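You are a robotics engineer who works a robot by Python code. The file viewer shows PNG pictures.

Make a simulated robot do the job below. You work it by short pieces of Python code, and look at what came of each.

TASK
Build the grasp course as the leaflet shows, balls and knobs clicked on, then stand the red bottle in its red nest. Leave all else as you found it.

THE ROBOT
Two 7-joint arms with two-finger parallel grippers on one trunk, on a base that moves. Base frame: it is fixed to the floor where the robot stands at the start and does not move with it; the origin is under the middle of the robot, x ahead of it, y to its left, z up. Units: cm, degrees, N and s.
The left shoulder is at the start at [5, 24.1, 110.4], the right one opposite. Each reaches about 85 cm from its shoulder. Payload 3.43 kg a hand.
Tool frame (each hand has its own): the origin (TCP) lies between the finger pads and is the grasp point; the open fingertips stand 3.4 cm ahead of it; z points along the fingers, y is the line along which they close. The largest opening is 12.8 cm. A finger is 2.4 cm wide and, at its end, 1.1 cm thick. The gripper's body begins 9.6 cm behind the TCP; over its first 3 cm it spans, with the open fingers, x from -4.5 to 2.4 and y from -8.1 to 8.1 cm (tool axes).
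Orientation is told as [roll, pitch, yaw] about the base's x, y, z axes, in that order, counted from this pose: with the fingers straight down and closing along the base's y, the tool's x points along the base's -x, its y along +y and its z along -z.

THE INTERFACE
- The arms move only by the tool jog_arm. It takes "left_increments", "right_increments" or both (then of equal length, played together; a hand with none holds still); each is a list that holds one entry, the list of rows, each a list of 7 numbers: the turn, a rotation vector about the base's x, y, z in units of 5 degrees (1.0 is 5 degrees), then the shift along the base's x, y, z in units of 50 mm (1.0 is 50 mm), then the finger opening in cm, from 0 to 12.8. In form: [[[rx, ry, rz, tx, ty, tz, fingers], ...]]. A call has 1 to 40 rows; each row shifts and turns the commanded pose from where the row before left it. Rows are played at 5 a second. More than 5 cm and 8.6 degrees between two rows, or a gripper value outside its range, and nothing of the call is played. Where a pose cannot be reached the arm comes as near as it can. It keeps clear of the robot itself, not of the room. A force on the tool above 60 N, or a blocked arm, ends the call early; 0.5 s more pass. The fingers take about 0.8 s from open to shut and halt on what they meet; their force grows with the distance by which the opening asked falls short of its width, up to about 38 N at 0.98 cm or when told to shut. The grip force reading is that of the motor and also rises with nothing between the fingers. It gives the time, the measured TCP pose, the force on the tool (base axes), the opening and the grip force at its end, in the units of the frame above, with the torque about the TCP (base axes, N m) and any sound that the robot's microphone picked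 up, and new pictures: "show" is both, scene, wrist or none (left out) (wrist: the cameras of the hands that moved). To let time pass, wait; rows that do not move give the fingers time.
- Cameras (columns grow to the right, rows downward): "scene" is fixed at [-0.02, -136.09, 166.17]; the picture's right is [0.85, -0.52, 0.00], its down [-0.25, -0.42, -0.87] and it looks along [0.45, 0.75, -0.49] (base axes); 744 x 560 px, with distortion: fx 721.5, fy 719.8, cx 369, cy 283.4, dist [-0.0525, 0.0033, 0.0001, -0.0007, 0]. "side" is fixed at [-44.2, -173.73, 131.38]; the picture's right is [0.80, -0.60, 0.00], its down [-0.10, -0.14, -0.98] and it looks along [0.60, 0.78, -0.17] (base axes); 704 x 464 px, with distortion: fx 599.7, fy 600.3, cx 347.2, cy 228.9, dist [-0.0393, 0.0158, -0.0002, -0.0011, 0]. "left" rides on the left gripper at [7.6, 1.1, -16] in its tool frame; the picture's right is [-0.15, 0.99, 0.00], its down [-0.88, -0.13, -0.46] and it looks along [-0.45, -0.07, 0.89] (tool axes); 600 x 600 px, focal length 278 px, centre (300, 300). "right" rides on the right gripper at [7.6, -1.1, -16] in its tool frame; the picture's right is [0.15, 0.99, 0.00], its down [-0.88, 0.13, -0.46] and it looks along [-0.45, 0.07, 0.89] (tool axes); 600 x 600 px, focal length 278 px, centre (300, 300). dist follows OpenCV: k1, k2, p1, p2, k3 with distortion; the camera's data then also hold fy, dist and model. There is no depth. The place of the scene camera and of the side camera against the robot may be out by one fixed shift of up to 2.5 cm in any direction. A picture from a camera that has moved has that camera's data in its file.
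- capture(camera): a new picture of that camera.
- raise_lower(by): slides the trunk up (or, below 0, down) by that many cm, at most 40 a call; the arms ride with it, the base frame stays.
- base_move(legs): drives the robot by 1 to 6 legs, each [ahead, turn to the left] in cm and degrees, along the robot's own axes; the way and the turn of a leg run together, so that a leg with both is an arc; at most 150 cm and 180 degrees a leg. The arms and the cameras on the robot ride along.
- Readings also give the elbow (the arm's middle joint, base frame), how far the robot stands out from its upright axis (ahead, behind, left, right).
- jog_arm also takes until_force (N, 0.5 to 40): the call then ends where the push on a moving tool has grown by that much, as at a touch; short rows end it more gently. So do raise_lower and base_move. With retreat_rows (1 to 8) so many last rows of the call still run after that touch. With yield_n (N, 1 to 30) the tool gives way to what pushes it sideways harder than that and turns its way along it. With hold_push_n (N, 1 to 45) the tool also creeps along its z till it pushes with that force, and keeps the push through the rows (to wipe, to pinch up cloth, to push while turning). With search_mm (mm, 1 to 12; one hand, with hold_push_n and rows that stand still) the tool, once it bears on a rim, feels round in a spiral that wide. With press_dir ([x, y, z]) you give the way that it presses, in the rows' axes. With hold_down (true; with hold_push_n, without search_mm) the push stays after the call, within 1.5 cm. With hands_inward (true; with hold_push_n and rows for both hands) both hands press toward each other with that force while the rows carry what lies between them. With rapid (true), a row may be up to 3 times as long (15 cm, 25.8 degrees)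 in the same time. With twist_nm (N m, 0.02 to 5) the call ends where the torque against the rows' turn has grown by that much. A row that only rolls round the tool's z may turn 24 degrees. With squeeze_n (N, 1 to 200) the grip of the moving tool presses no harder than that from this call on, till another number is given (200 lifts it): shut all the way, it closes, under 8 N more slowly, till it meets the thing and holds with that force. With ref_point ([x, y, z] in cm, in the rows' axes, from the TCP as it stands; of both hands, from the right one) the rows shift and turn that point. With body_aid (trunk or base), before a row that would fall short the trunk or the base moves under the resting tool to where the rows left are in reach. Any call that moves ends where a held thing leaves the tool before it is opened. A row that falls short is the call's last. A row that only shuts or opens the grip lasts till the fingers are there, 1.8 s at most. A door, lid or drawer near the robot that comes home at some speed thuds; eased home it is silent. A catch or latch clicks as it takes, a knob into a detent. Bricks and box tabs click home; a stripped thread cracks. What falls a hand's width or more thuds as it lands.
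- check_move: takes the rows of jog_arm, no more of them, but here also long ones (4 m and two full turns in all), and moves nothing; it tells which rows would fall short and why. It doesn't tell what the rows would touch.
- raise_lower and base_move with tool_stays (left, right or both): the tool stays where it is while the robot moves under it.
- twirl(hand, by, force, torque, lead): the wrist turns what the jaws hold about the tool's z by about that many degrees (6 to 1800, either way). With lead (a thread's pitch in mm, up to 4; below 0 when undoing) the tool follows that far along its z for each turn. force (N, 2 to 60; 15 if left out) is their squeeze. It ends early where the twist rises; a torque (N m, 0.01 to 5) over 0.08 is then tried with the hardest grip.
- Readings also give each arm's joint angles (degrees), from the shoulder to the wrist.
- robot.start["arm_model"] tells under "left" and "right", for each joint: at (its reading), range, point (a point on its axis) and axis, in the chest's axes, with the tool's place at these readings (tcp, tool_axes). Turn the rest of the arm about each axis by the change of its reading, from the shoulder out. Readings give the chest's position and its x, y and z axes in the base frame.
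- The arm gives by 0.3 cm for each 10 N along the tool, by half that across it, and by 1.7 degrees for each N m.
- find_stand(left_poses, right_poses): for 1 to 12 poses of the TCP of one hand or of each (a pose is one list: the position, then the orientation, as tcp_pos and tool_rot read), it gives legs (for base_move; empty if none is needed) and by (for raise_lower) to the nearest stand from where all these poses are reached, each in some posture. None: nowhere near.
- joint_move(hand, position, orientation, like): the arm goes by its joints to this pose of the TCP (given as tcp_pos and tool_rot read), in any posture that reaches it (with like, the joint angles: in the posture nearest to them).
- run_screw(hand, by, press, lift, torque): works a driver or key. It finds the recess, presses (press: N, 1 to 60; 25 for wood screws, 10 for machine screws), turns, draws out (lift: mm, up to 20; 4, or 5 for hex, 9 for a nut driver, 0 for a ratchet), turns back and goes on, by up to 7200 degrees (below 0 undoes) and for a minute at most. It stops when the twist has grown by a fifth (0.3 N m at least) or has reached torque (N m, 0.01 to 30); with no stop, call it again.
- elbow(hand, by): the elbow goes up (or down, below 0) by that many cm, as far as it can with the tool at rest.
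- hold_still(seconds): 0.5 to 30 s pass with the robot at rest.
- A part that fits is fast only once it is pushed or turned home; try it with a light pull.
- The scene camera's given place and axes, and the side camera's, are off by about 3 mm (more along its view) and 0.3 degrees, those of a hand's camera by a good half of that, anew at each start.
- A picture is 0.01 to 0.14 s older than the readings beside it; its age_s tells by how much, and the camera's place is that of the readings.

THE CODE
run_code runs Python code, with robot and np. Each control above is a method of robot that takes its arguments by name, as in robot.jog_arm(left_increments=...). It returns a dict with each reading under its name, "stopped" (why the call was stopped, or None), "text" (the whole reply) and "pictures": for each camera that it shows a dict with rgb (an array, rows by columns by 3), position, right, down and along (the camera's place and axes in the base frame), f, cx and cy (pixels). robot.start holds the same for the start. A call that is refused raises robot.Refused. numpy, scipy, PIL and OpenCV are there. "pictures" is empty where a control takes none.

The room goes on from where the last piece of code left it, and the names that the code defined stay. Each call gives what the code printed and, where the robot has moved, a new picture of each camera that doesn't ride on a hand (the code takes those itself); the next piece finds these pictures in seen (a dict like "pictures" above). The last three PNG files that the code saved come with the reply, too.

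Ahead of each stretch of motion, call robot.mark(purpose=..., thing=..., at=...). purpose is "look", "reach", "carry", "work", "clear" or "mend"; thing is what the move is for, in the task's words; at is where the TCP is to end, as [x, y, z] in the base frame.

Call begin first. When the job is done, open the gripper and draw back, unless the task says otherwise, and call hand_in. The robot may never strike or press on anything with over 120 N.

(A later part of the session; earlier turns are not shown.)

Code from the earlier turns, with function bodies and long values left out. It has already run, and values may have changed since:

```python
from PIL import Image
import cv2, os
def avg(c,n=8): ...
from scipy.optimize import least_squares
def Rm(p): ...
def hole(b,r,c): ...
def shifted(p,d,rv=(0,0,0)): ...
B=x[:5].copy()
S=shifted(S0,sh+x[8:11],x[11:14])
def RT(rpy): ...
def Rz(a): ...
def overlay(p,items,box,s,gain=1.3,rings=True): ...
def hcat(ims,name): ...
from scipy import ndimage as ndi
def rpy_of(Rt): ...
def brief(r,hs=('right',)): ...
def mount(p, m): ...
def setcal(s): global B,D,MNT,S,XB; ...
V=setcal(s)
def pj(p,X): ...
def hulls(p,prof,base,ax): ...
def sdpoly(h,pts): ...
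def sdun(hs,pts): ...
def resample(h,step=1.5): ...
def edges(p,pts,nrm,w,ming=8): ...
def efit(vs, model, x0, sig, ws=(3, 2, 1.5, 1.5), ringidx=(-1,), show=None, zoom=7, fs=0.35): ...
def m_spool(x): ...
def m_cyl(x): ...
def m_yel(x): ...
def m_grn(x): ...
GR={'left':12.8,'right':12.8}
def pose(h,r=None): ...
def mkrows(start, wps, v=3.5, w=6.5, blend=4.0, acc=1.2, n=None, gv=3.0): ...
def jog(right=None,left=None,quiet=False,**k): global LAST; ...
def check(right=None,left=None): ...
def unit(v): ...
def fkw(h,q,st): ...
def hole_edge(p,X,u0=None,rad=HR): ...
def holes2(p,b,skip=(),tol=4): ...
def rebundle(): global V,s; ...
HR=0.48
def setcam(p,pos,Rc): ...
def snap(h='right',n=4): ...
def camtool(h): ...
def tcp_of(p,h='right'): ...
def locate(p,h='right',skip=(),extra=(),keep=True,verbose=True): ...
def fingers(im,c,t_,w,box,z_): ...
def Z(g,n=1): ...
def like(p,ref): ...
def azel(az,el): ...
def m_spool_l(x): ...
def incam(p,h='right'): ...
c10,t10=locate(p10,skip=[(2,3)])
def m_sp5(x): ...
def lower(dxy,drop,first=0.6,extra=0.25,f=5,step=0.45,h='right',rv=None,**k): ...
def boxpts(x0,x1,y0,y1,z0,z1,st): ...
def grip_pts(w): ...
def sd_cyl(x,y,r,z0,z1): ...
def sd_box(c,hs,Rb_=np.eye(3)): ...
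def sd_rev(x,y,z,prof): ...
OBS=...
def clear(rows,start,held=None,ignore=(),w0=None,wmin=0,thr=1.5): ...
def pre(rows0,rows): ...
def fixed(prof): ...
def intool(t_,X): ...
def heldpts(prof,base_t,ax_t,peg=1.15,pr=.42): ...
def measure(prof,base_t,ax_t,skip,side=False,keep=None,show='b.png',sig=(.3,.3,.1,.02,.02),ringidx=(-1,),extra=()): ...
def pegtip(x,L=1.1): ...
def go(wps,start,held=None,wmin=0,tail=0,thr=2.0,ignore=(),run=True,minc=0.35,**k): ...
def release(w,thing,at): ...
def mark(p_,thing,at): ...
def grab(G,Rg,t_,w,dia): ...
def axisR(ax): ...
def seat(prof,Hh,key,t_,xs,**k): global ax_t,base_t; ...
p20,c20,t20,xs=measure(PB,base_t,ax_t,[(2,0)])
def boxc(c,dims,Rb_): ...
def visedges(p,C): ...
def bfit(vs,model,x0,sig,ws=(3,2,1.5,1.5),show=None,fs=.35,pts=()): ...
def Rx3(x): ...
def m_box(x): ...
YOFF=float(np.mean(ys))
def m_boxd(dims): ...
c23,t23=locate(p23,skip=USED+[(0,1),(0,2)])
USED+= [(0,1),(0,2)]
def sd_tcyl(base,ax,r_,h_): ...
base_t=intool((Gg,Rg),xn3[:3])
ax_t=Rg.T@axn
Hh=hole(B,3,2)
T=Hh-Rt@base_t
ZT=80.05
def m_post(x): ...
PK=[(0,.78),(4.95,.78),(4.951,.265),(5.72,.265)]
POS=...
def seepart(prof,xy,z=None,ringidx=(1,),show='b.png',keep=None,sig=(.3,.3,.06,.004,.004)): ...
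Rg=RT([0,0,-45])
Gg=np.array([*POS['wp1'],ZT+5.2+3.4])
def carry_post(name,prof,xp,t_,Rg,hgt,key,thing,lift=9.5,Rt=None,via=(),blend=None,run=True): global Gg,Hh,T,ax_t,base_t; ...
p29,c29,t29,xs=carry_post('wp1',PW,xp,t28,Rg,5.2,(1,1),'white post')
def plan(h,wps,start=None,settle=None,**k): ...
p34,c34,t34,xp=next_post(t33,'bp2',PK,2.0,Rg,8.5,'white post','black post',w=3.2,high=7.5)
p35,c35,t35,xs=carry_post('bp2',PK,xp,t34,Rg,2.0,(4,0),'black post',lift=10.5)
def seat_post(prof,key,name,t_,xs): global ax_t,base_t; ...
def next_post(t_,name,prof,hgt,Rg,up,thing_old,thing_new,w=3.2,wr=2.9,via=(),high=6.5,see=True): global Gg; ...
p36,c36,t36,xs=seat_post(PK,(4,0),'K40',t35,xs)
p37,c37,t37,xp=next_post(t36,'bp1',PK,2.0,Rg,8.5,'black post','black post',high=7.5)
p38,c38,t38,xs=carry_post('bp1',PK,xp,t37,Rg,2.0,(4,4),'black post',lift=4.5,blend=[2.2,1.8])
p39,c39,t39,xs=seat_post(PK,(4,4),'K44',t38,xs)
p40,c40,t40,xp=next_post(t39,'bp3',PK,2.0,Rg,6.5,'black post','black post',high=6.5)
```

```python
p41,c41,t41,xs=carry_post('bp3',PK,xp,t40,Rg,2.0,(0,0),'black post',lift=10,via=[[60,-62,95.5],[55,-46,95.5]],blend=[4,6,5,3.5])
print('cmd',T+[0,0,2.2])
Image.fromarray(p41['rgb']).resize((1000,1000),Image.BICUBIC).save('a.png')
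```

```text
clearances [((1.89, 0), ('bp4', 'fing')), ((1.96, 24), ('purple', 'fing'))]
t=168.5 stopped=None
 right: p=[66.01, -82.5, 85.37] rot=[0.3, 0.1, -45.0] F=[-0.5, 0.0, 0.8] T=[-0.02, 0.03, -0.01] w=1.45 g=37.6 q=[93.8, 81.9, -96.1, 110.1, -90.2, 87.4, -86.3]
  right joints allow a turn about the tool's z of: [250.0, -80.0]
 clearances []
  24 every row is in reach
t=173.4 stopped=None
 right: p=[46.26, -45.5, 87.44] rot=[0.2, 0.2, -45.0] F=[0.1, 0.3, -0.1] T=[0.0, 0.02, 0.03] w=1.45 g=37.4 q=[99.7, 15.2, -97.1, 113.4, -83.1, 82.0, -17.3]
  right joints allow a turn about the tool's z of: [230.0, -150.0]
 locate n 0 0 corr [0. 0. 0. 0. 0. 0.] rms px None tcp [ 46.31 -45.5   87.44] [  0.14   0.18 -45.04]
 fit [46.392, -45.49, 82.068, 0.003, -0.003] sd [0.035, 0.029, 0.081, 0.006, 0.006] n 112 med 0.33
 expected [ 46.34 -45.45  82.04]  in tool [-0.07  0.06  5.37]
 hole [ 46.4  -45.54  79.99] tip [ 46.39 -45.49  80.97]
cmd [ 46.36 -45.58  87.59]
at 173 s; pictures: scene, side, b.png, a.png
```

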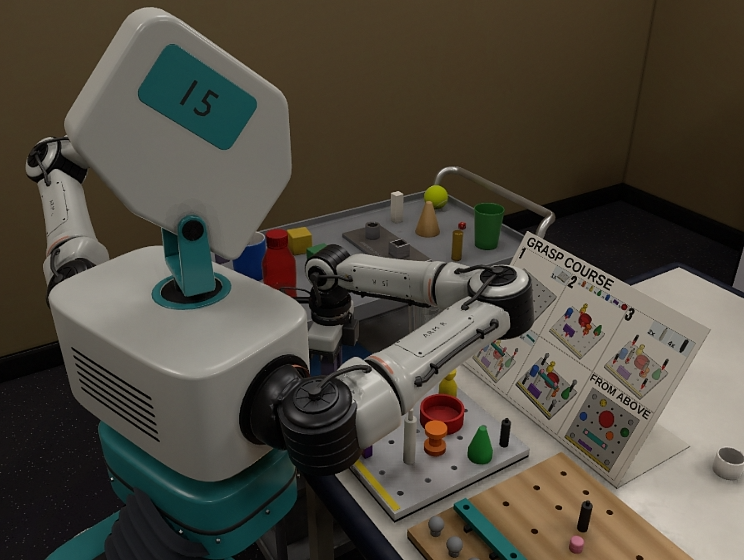

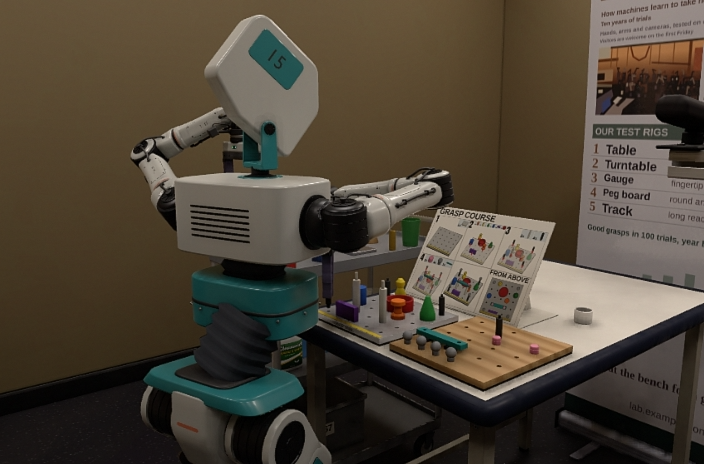

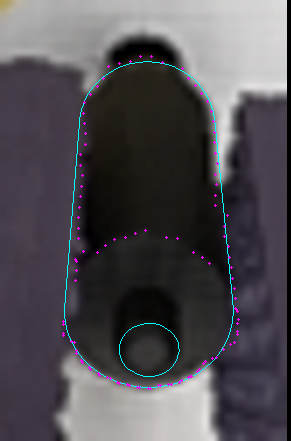

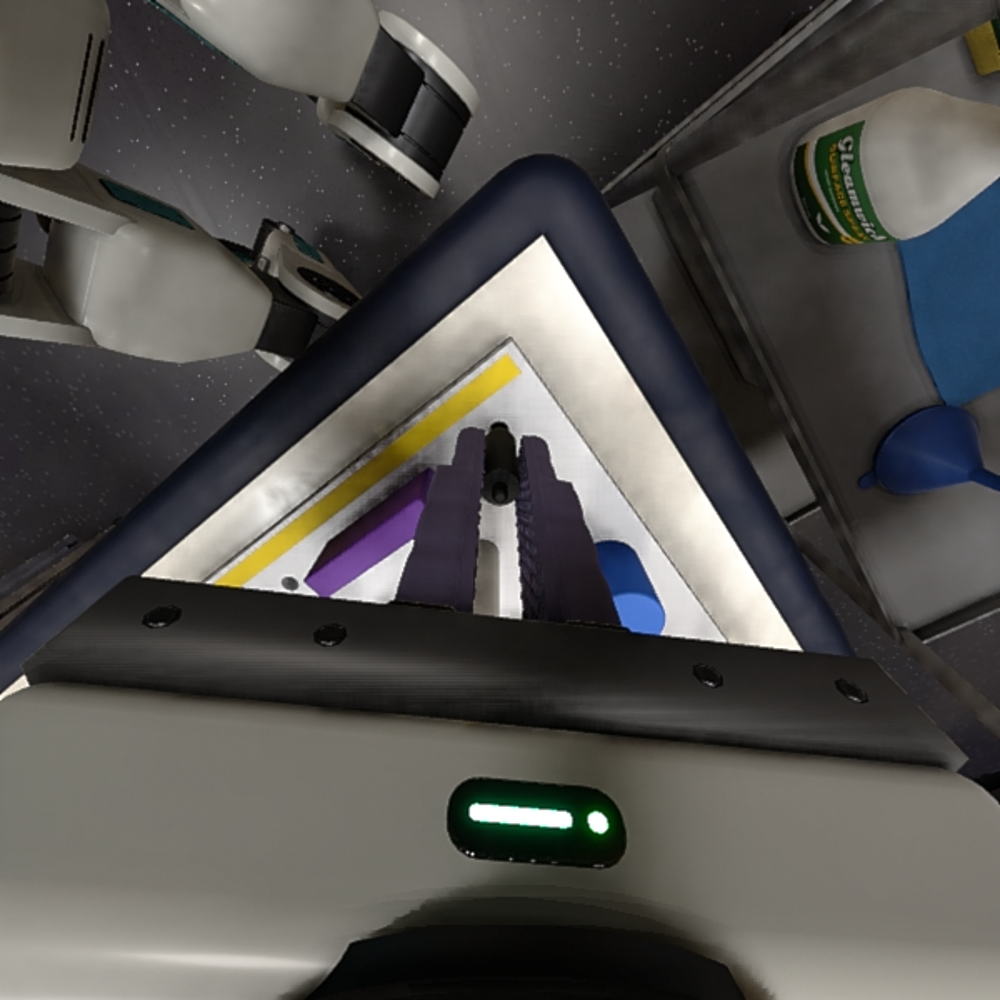

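```python
def Bw(u,v): return np.array([B[0],B[1],B[2]])+Rz(B[3])@[u,v,0]
def m_stripe(x): return Bw(x[0],x[1])+[0,0,.0],[x[2],x[3],0.001],Rz(B[3])
for vi in (1,2):
    pass
xst=bfit([(V[1],None),(V[2],None),(c23,lambda q:q[:,1]<250),(c29,None),(c10,None),(c20,lambda q:q[:,0]>4)],m_stripe,[-13.0,0,1.2,26],[.5,.3,.4,.5],ws=(5,3,2,1.5,1.5),show='a.png')
def samp(p,xy): return np.stack([ndi.map_coordinates(p['_f'][...,k],[xy[:,1],xy[:,0]],order=1,mode='nearest') for k in range(3)],-1)
def locate2(p,h='right',skip=(),hide=None,show=None):
    p1=mount(p,MNT[h]); edges(p1,np.array([[9.,9]]),np.array([[1.,0]]),1); z=np.zeros(6)
    t=np.linspace(0,2*np.pi,24,endpoint=False); XS=[];TS=[];KD=[]
    for rr_ in range(5):
        for cc in range(5):
            if (rr_,cc) in skip: continue
            XS.append(hole(B,rr_,cc)+np.c_[HR*np.cos(t),HR*np.sin(t),0*t]); TS.append(np.c_[np.cos(t),np.sin(t),0*t]); KD.append(np.zeros(len(t)))
    for sg in (-1,1):
        vv=np.linspace(-1,1,50)*(xst[3]/2-.3); XS.append([Bw(xst[0]+sg*xst[2]/2,xst[1]+v) for v in vv]); TS.append(np.tile(Rz(B[3])@[sg,0,0],(50,1))); KD.append(np.ones(50))
        uu=np.linspace(-1,1,8)*(xst[2]/2-.2); XS.append([Bw(xst[0]+u,xst[1]+sg*xst[3]/2) for u in uu]); TS.append(np.tile(Rz(B[3])@[0,sg,0],(8,1))); KD.append(np.ones(8))
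    XS=np.vstack(XS);TS=np.vstack(TS);KD=np.concatenate(KD); k=(XS-p1['position'])@p1['along']>5; XS,TS,KD=XS[k],TS[k],KD[k]
    for w in (3,2,1.5):
        q=shifted(p1,z[:3],z[3:]); u=pj(q,XS); tg=pj(q,XS+np.cross([0,0,1],TS)*.01)-u; n=np.c_[tg[:,1],-tg[:,0]]; n/=np.linalg.norm(n,axis=1)[:,None]
        n*=np.sign(((pj(q,XS+TS*.01)-u)*n).sum(1))[:,None]
        e_,ok=edges(q,u,n,w,ming=15); co=samp(q,e_+2*n); ci=samp(q,e_-1.8*n)
        ok&=(co.mean(1)>115)&(np.ptp(co,axis=1)<30)&(e_[:,1]<345+(e_[:,0]-80)*.107)
        ok&=np.where(KD==0,(ci.mean(1)<.72*co.mean(1))&(np.ptp(ci,axis=1)<14),ci[:,2]<.55*ci[:,0])
        if hide is not None: ok&=~hide(q,u)
        def res(z): return np.r_[((pj(shifted(p1,z[:3],z[3:]),XS[ok])-e_[ok])*n[ok]).sum(1)/.45,z[:3]/.08,z[3:]/.1]
        def res2(z):
            r_=res(z); r_[:-6]=np.sign(r_[:-6])*np.sqrt(np.log1p((2*r_[:-6])**2))/2; return r_
        so=least_squares(res2,z); z=so.x
    q=shifted(p1,z[:3],z[3:]); t_=tcp_of(q,h); J=so.jac
    print(' locate2 n',ok.sum(),'corr',z.round(2),'med',np.median(np.abs(res(z)[:-6]*.45)).round(2) if ok.any() else None,'tcp',t_[0],rpy_of(t_[1]))
    if show:
        im=np.array(Image.fromarray(p['rgb'][:400]).resize((1500,1000),Image.BICUBIC))
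        for e1 in e_[ok]: cv2.circle(im,tuple(np.round((e1+.5)*2.5-.5).astype(int)),1,(255,0,0),-1)
        Image.fromarray(im).save(show)
    return q,t_
for p,t0_,sk in ((p29,t29,[(1,1)]),(p35,t35,[(4,0)]),(p38,t38,[(4,4)])):
    locate2(p,skip=[k for k in USED if k!=(0,0)]); print('   was',t0_[0])
hid=lambda q,u: sdun(hulls(q,PK,t41[0]+t41[1]@base_t,[0,0,1])[0],u)[0]<2
c41,t41=locate2(p41,skip=USED,hide=hid,show='b.png'); print(t41[0]+t41[1]@base_t,Hh)
```

```text
bfit [-13.116, -0.003, 1.17, 26.971] sd [0.001, 0.011, 0.003, 0.022] med 0.16
 locate2 n 321 corr [-0.02  0.03 -0.05  0.02  0.   -0.12] med 0.18 tcp [ 51.97 -51.02  90.79] [  0.05   0.29 -44.96]
   was [ 51.98 -51.02  90.79]
 locate2 n 190 corr [-0.   -0.04 -0.07  0.02  0.04  0.07] med 0.36 tcp [ 67.92 -45.43  87.77] [  0.05  -0.03 -44.86]
   was [ 67.9 -45.4  87.8]
 locate2 n 154 corr [-0.02 -0.01  0.04 -0.04  0.05  0.01] med 0.42 tcp [ 68.33 -66.99  87.74] [  0.08   0.06 -45.2 ]
   was [ 68.31 -66.98  87.8 ]
 locate2 n 100 corr [-0.02 -0.01 -0.03  0.02  0.02  0.01] med 0.12 tcp [ 46.29 -45.51  87.41] [  0.14   0.21 -45.03]
[ 46.31 -45.46  82.01] [ 46.4  -45.54  79.99]
at 173 s; pictures: b.png
```

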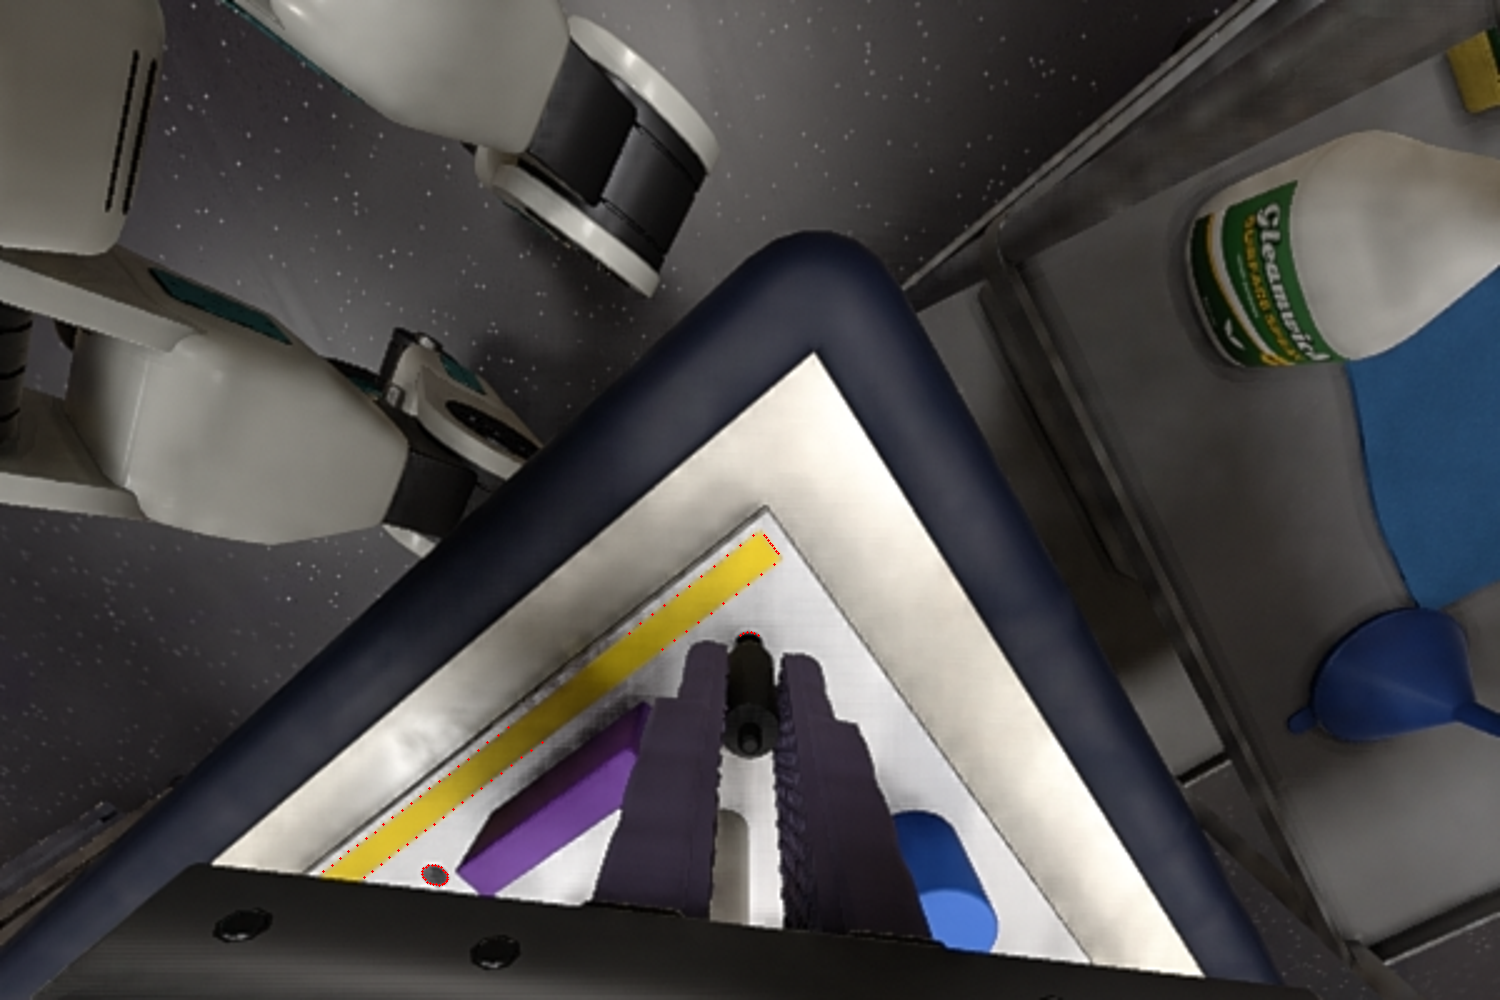

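```python
locate1=locate
def locate(p,h='right',skip=(),extra=(),keep=True,verbose=True): return locate2(p,h,skip)
xs=np.array([46.34,-45.48,82.03,0,0])
p42,c42,t42,xs=seat_post(PK,(0,0),'K00',t41,xs)
p43,c43,t43,xp=next_post(t42,'bp4',PK,2.0,Rg,8.5,'black post','black post',high=6.5,via=[[56,-46.5,94],[61,-64,94]])
```

```text
t=175.0 stopped=stopped in row 5 (right hand): the force on the tool changed by as much as was asked; the commanded pose now lies on the row's line, as far along as the tool got
 right: p=[46.4, -45.53, 86.38] rot=[0.0, 0.3, -45.1] F=[-0.8, 0.6, 0.5] T=[0.01, 0.04, 0.04] w=1.45 g=37.6 q=[98.7, 15.1, -98.1, 113.3, -84.5, 81.2, -17.2]
  right joints allow a turn about the tool's z of: [190.0, -150.0]
  stopped in row 5 (right hand): the force on the tool changed by as much as was asked; the commanded pose now lies on the row's line, as far along as the tool got
 dropped 1.06 of 2.04
 locate2 n 73 corr [-0.02 -0.01 -0.03  0.    0.02  0.04] med 0.1 tcp [ 46.34 -45.5   86.38] [  0.03   0.24 -45.05]
 fit [46.418, -45.502, 81.021, 0.002, 0.001] sd [0.031, 0.024, 0.076, 0.005, 0.005] n 109 med 0.27
 expected [ 46.38 -45.47  81.  ]  in tool [-0.08  0.05  5.36]
 off hole [0.02 0.04 1.03]
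Traceback (most recent call last):
  File "code67", line 5, in <module>
    p42,c42,t42,xs=seat_post(PK,(0,0),'K00',t41,xs)
                   ~~~~~~~~~^^^^^^^^^^^^^^^^^^^^^^^
  File "code63", line 13, in seat_post
    if abs(o[3][2]-Hh[2])>.25 or np.linalg.norm(o[3][:2]-Hh[:2])>.2: raise RuntimeError('not seated')
                                                                     ^^^^^^^^^^^^^^^^^^^^^^^^^^^^^^^^
RuntimeError: not seated
at 175 s; pictures: scene, side
```

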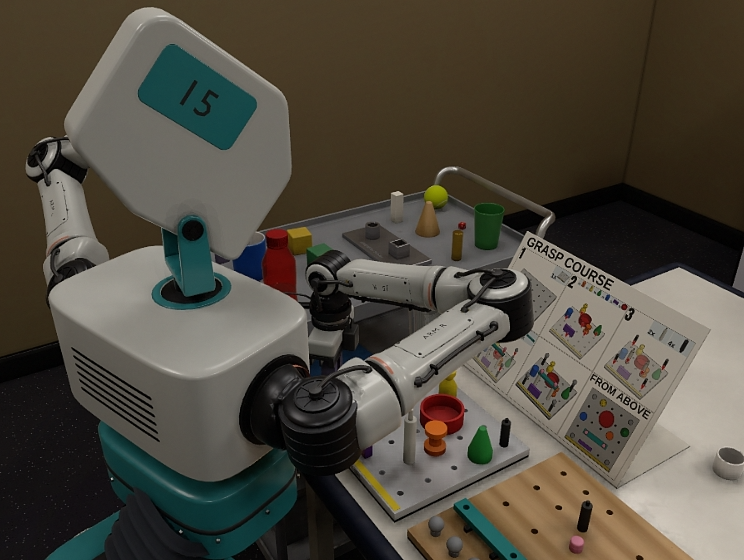

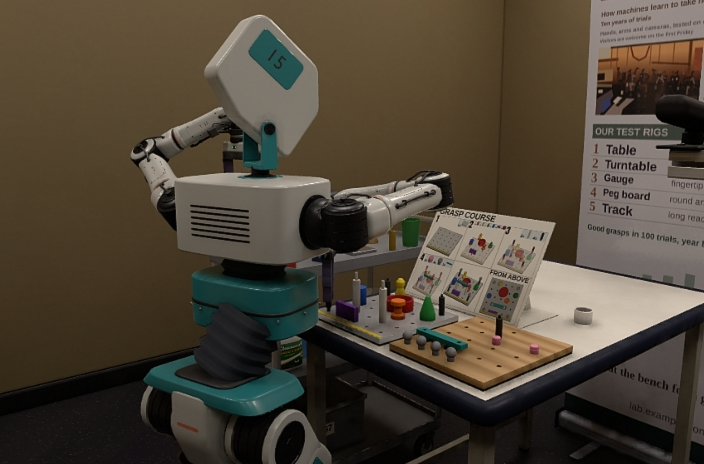

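```python
p42=snap(n=8); c42,t42=locate2(p42,skip=USED+[(0,0)])
box=(270,235,330,315); z_=14
im=overlay(c42,[(PK,t42[0]+t42[1]@base_t,[0,0,1])],box,z_,1.6)
t=np.linspace(0,2*np.pi,40); u=(pj(c42,Hh+np.c_[HR*np.cos(t),HR*np.sin(t),0*t])-box[:2]+.5)*z_-.5; cv2.polylines(im,[np.round(u).astype(np.int32)],True,(255,0,0),1)
im2=overlay(c41,[(PK,t41[0]+t41[1]@base_t,[0,0,1])],box,z_,1.6)
u=(pj(c41,Hh+np.c_[HR*np.cos(t),HR*np.sin(t),0*t])-box[:2]+.5)*z_-.5; cv2.polylines(im2,[np.round(u).astype(np.int32)],True,(255,0,0),1)
hcat([im2,im],'a.png')
```

```text
locate2 n 73 corr [-0.02 -0.01 -0.03  0.    0.02  0.04] med 0.09 tcp [ 46.34 -45.5   86.38] [  0.03   0.24 -45.05]
at 175 s; pictures: a.png
```

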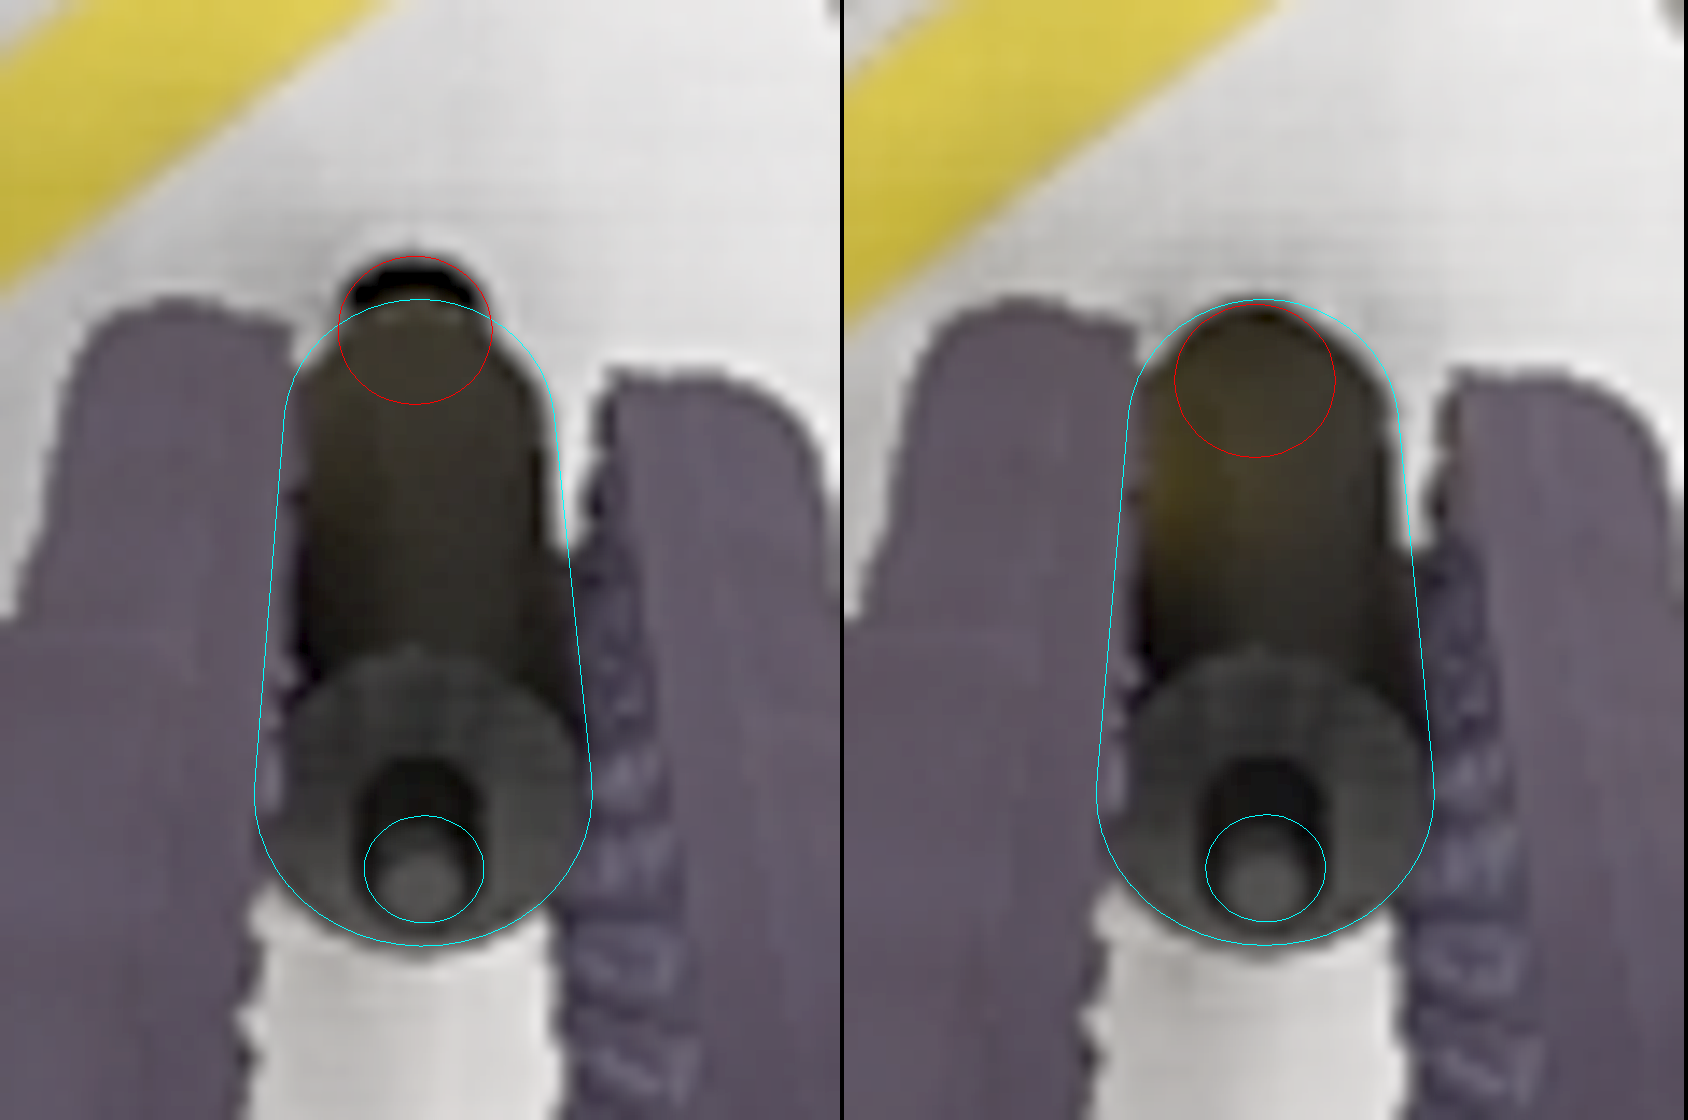

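```python
rows=[[0,0,0,-0.11/5,0.06/5,0.1/5,0],[0,0,0,0,0,-0.15/5,0]]+[[0,0,0,0,0,-0.33/5,0]]*4
r=jog(rows,until_force=5)
p42,c42,t42,xs=measure(PK,base_t,ax_t,[(0,0)],ringidx=(1,),sig=(.12,.12,.1,.012,.012)); print(xs[:3]-Hh)
```

```text
t=177.0 stopped=stopped in row 6 (right hand): the force on the tool changed by as much as was asked; the commanded pose now lies on the row's line, as far along as the tool got
 right: p=[46.35, -45.58, 85.26] rot=[0.1, 0.3, -45.0] F=[-0.4, -0.1, 1.0] T=[0.03, -0.01, 0.0] w=1.45 g=37.8 q=[97.7, 14.8, -99.0, 113.4, -85.9, 80.4, -16.8]
  right joints allow a turn about the tool's z of: [190.0, -150.0]
  stopped in row 6 (right hand): the force on the tool changed by as much as was asked; the commanded pose now lies on the row's line, as far along as the tool got
 locate2 n 58 corr [-0.03  0.05 -0.03  0.04  0.02 -0.02] med 0.06 tcp [ 46.27 -45.52  85.3 ] [  0.11   0.32 -45.02]
 fit [46.381, -45.532, 79.895, 0.0, 0.001] sd [0.028, 0.023, 0.083, 0.005, 0.005] n 109 med 0.22
 expected [ 46.32 -45.48  79.92]  in tool [-0.12  0.05  5.4 ]
[-0.01  0.01 -0.1 ]
at 177 s; pictures: scene, side, b.png
```

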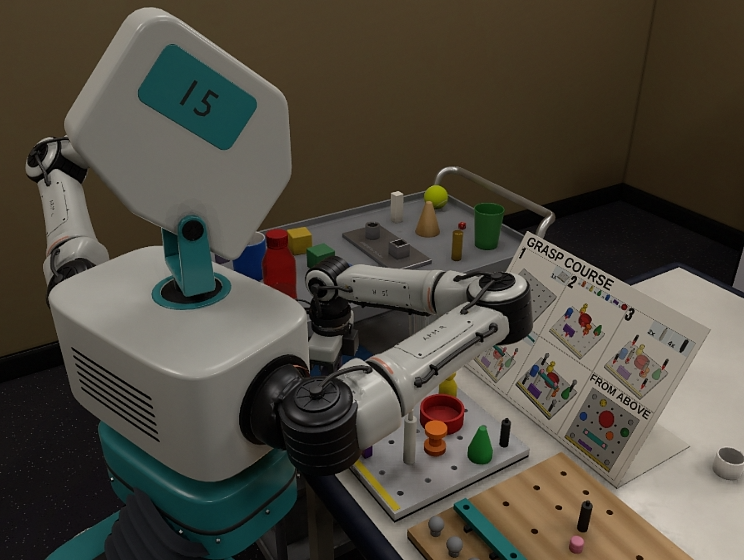

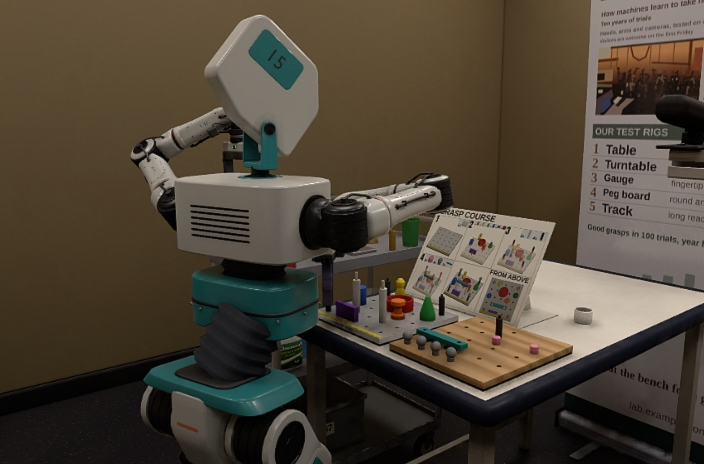

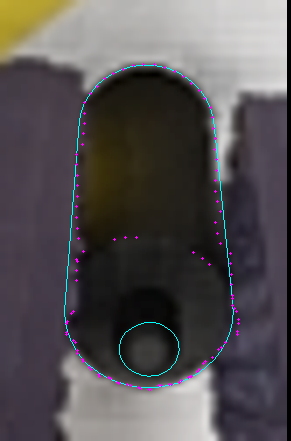

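```python
USED.append((0,0)); OBS['K00']=sd_rev(*Hh,PK)
p43,c43,t43,xp=next_post(t42,'bp4',PK,2.0,Rg,8.5,'black post','black post',high=6.5,via=[[56,-45.5,94.5],[61,-62,94.5]])
def fitheld(prof,base_t,ax_t,sig=(.15,.15,.08,.006,.006),ringidx=(1,),show='b.png',keep=None):
    p=snap(); c=incam(p); Ra_=axisR(ax_t)
    # fit in a frame whose z is the part's axis
    c2=setcam(p,Ra_.T@c['position'],Rm(c)@Ra_)
    x=efit([(c2,keep)],fixed(prof),[*(Ra_.T@base_t),0,0],sig,show=show,ringidx=ringidx)
    return Ra_@x[:3],Ra_@unit([x[3],x[4],1])
Gg=xp[:3]+[0,0,5.4]-Rg[:,1]*YOFF; base_t=intool((Gg,Rg),xp[:3]); ax_t=Rg.T@[0,0,1]
grab(Gg,Rg,t43,2.66,1.56); OBS.pop('bp4')
print(base_t,fitheld(PK,base_t,ax_t))
```

```text
clearances [((0.61, 0), ('K00', 'fing')), ((0.73, 24), ('pink1', 'fing')), ((0.84, 24), ('bp4', 'fing'))]
t=182.6 stopped=None
 right: p=[66.13, -87.52, 88.09] rot=[-0.2, 0.0, -44.9] F=[0.6, 0.7, -0.5] T=[0.0, 0.01, -0.01] w=3.24 g=0.0 q=[96.8, 87.4, -93.8, 107.3, -88.9, 92.9, -94.6]
  right joints allow a turn about the tool's z of: [260.0, -70.0]
 locate2 n 0 corr [0. 0. 0. 0. 0. 0.] med None tcp [ 66.16 -87.51  88.07] [ -0.18  -0.05 -44.97]
 fit [66.192, -87.674, 80.04, -0.0, 0.001] sd [0.021, 0.018, 0.054, 0.003, 0.003] n 105 med 0.09
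 off expected [ 0.08 -0.04]
t=184.8 stopped=None
 right: p=[66.13, -87.69, 85.43] rot=[0.3, 0.1, -45.2] F=[0.6, 0.7, 0.2] T=[0.0, 0.0, 0.02] w=1.42 g=37.8 q=[93.8, 88.0, -95.4, 107.2, -90.2, 88.1, -95.3]
  right joints allow a turn about the tool's z of: [260.0, -70.0]
 fit [0.071, -0.05, -5.439, 0.001, -0.003] sd [0.029, 0.018, 0.065, 0.004, 0.004] n 107 med 0.17
[0.   0.04 5.4 ] (array([0.07, 0.05, 5.44]), array([ 0.,  0., -1.]))
at 185 s; pictures: scene, side, b.png
```

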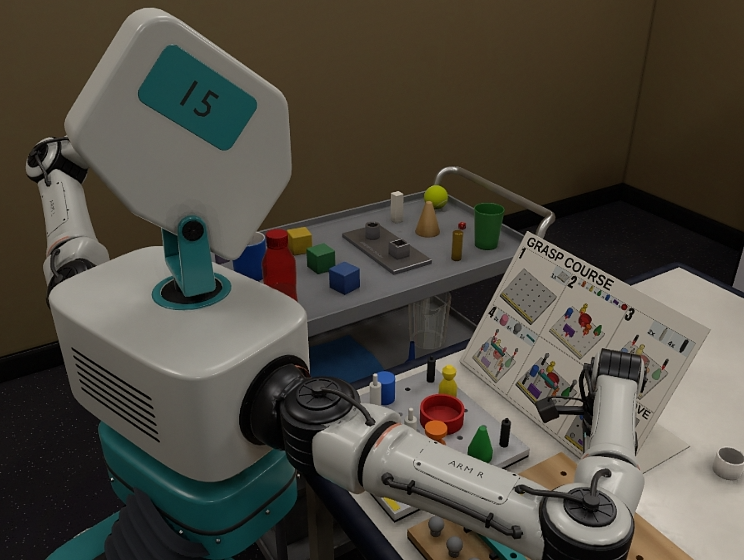

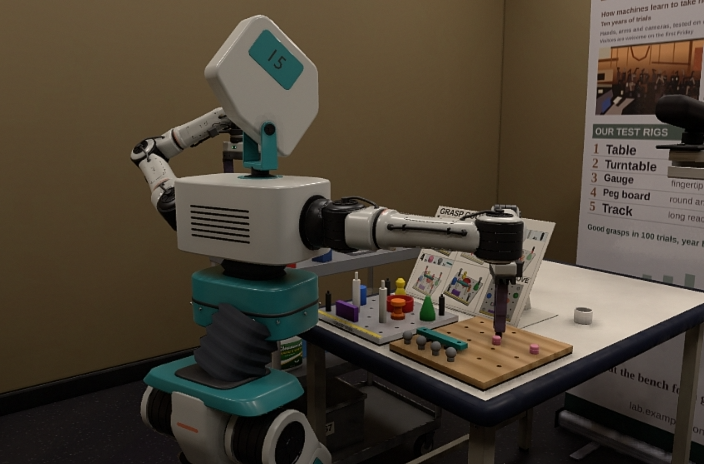

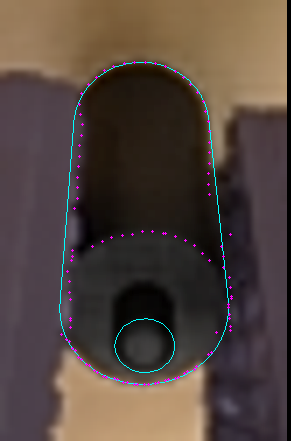

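```python
base_t,ax_t=np.array([0.06,0.05,5.43]),np.array([0,0,-1.])
Hh=hole(B,0,4); T=Hh-Rg@base_t; mark('carry','black post',T)
r=jog(plan('right',[(Gg+[0,0,7],Rg,0)],start=(Gg,Rg),v=2.5),quiet=True)
r=robot.base_move(legs=[[-6.5,0]]); LAST=r; brief(r); print(r['robot x, y, heading'],r['chest position'])
st=pose('right'); Rt=RT([0,0,-45])
rows=go([([50,-71,92.3],Rt,0),(T+[0,0,5.5],Rt,0),(T+[0,0,2.2],Rt,0)],st,heldpts(PK,base_t,ax_t),wmin=1.5,tail=2.2,blend=[4,2.2],thr=3,run=False)
```

```text
t=187.4 stopped=None
 right: p=[60.22, -89.77, 92.3] rot=[0.1, -0.1, -45.0] F=[0.0, -0.8, -0.5] T=[-0.04, -0.01, 0.0] w=1.42 g=37.9 q=[98.8, 86.8, -87.9, 106.2, -86.5, 100.3, -94.7]
[8.83, -58.63, 20.5] [8.99, -59.02, 109.94]
 clearances [((-0.94, 14), ('board', 'held')), ((0.84, 14), ('table', 'held')), ((2.12, 14), ('board', 'fing'))]
  14 every row is in reach
at 187 s; pictures: scene, side
```

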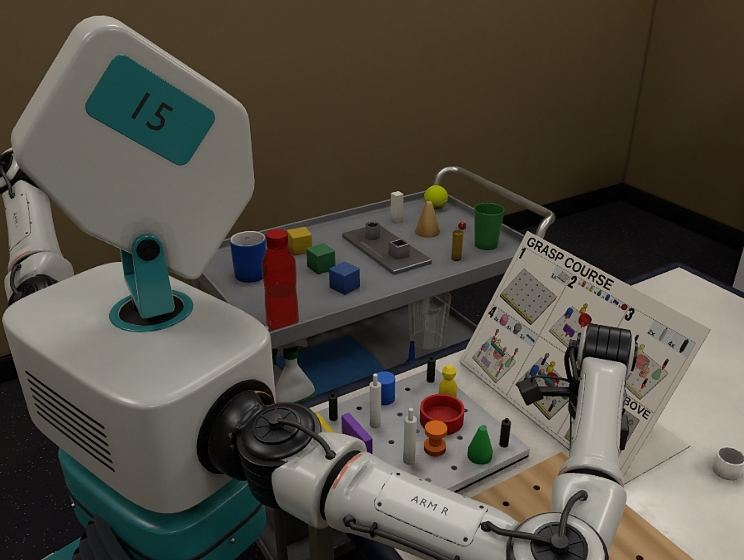

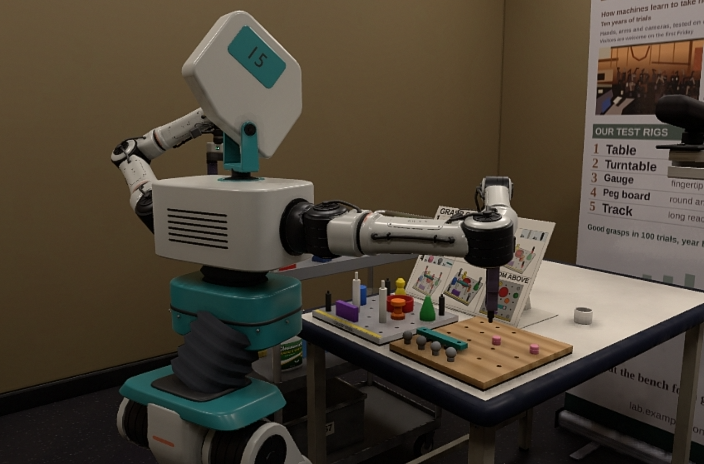

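```python
S4=like(avg('scene',6),S)
ST=(8.95,-59.0,20.5,110.3)
r=jog(rows)
def held_at(skip,prof,show=None):
    p=snap(); t0_=tcp_of(mount(p,MNT['right']))
    hid=lambda q,u: sdun(hulls(q,prof,tcp_of(q)[0]+tcp_of(q)[1]@base_t,tcp_of(q)[1]@ax_t)[0],u)[0]<2
    c,t_=locate2(p,skip=USED+list(skip),hide=hid,show=show); a_=t_[1]@ax_t
    x=np.r_[t_[0]+t_[1]@base_t,a_[:2]/a_[2]]; print(' part',x[:3],'target',Hh); return p,c,t_,x
p44,c44,t44,xs=held_at([],PK,'a.png')
def hole_view(c,t_,prof,name):
    box=(270,235,330,315); z_=12; im=overlay(c,[(prof,t_[0]+t_[1]@base_t,t_[1]@ax_t)],box,z_,1.6)
    t=np.linspace(0,2*np.pi,40); u=(pj(c,Hh+np.c_[HR*np.cos(t),HR*np.sin(t),0*t])-box[:2]+.5)*z_-.5; cv2.polylines(im,[np.round(u).astype(np.int32)],True,(255,0,0),1); Image.fromarray(im).save(name)
hole_view(c44,t44,PK,'b.png')
```

```text
t=190.3 stopped=None
 right: p=[46.41, -67.3, 87.65] rot=[-0.3, 0.2, -45.0] F=[-0.1, -0.4, 0.7] T=[0.05, 0.03, 0.02] w=1.42 g=37.8 q=[94.7, 58.7, -91.3, 134.1, -86.0, 90.3, -38.9]
  right joints allow a turn about the tool's z of: [210.0, -130.0]
 locate2 n 305 corr [-0.01  0.    0.03 -0.01  0.05  0.  ] med 0.22 tcp [ 46.35 -67.31  87.75] [ -0.36   0.24 -45.01]
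 part [ 46.3  -67.24  82.32] target [ 46.61 -67.14  79.99]
at 190 s; pictures: scene, side, a.png, b.png
```

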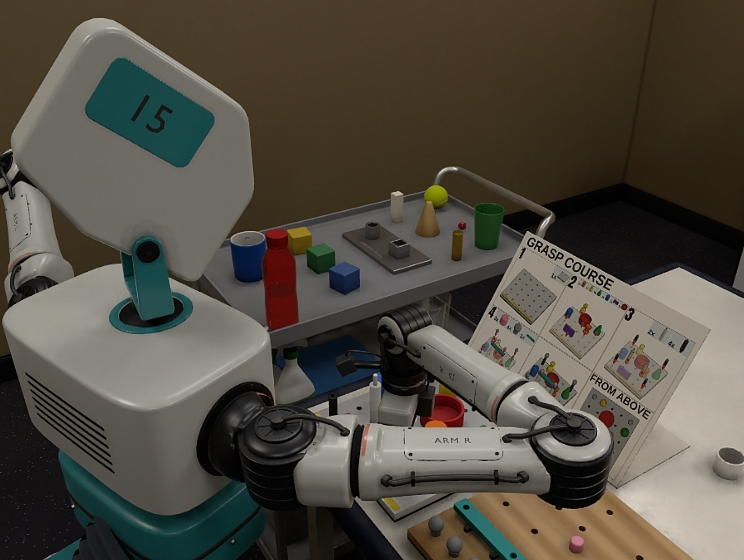

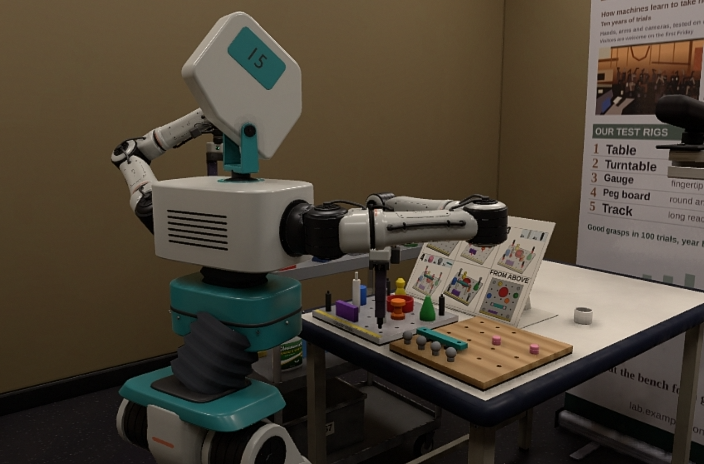

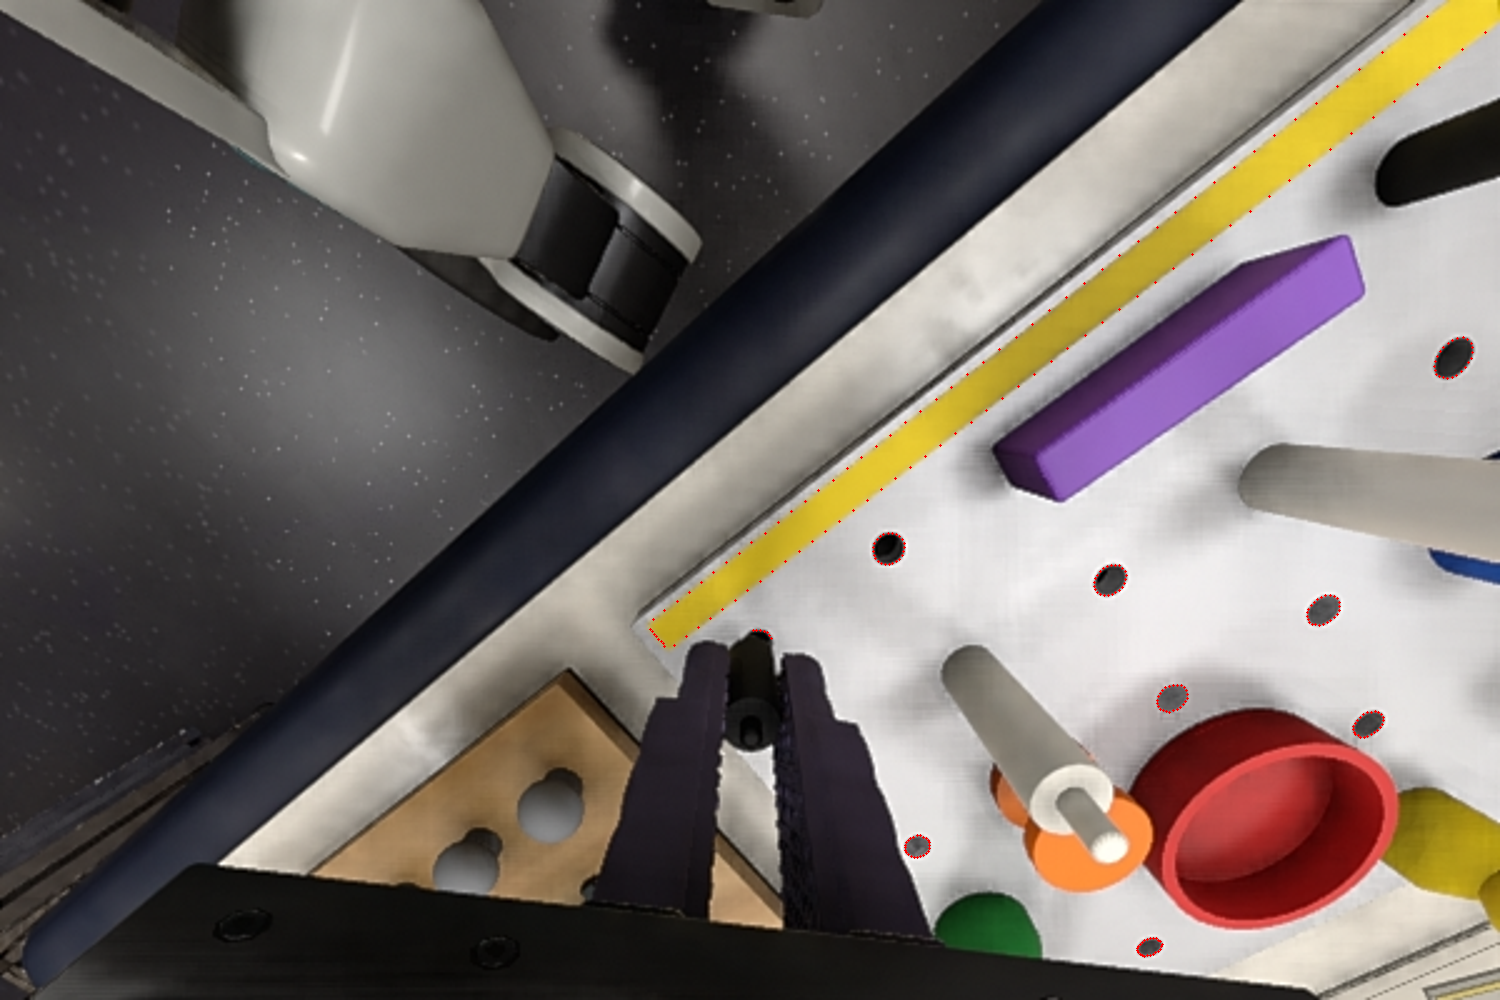

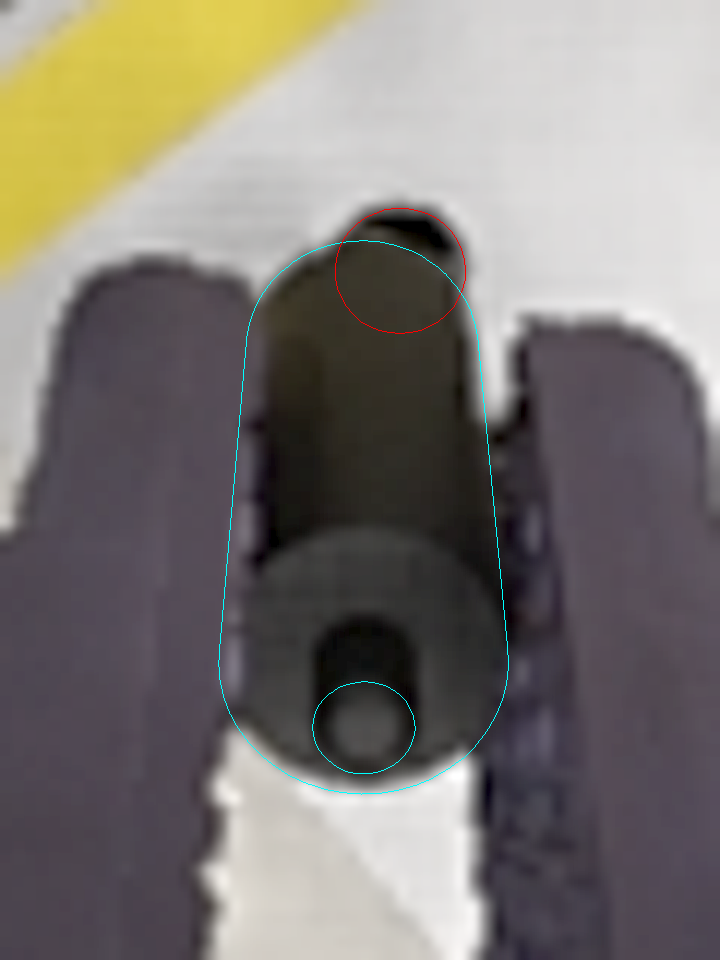

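```python
d_=Hh-pegtip(xs); dz=xs[2]-Hh[2]-1.15-0.4; d_*=.85
jog([[0,0,0,d_[0]*.6/5,d_[1]*.6/5,-dz/10,0],[0,0,0,d_[0]*.4/5,d_[1]*.4/5,-dz/10,0]],quiet=True)
p45,c45,t45,xs=held_at([(0,4)],PK); d_=Hh-pegtip(xs); print(d_)
r=lower(d_[:2]*.8,xs[2]-Hh[2],first=.25,step=.4)
p46,c46,t46,xs=held_at([(0,4)],PK)
```

```text
locate2 n 290 corr [-0.02 -0.04  0.   -0.   -0.03  0.01] med 0.19 tcp [ 46.7  -67.31  87.01] [ -0.22   0.18 -45.03]
 part [ 46.67 -67.23  81.58] target [ 46.61 -67.14  79.99]
[-0.05  0.09 -0.49]
t=193.0 stopped=stopped in row 6 (right hand): the force on the tool changed by as much as was asked; the commanded pose now lies on the row's line, as far along as the tool got
 right: p=[46.74, -67.08, 85.4] rot=[-0.5, 0.1, -45.0] F=[-0.4, -2.6, 0.5] T=[-0.13, 0.05, -0.02] w=1.42 g=38.1 q=[91.5, 58.0, -93.1, 133.1, -90.1, 88.4, -39.3]
  right joints allow a turn about the tool's z of: [210.0, -130.0]
  stopped in row 6 (right hand): the force on the tool changed by as much as was asked; the commanded pose now lies on the row's line, as far along as the tool got
 dropped 1.59 of 1.59
 locate2 n 236 corr [-0.09 -0.08 -0.02  0.   -0.04 -0.05] med 0.2 tcp [ 46.71 -67.18  85.39] [ -0.46   0.07 -45.02]
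 part [ 46.67 -67.13  79.96] target [ 46.61 -67.14  79.99]
at 193 s; pictures: scene, side
```

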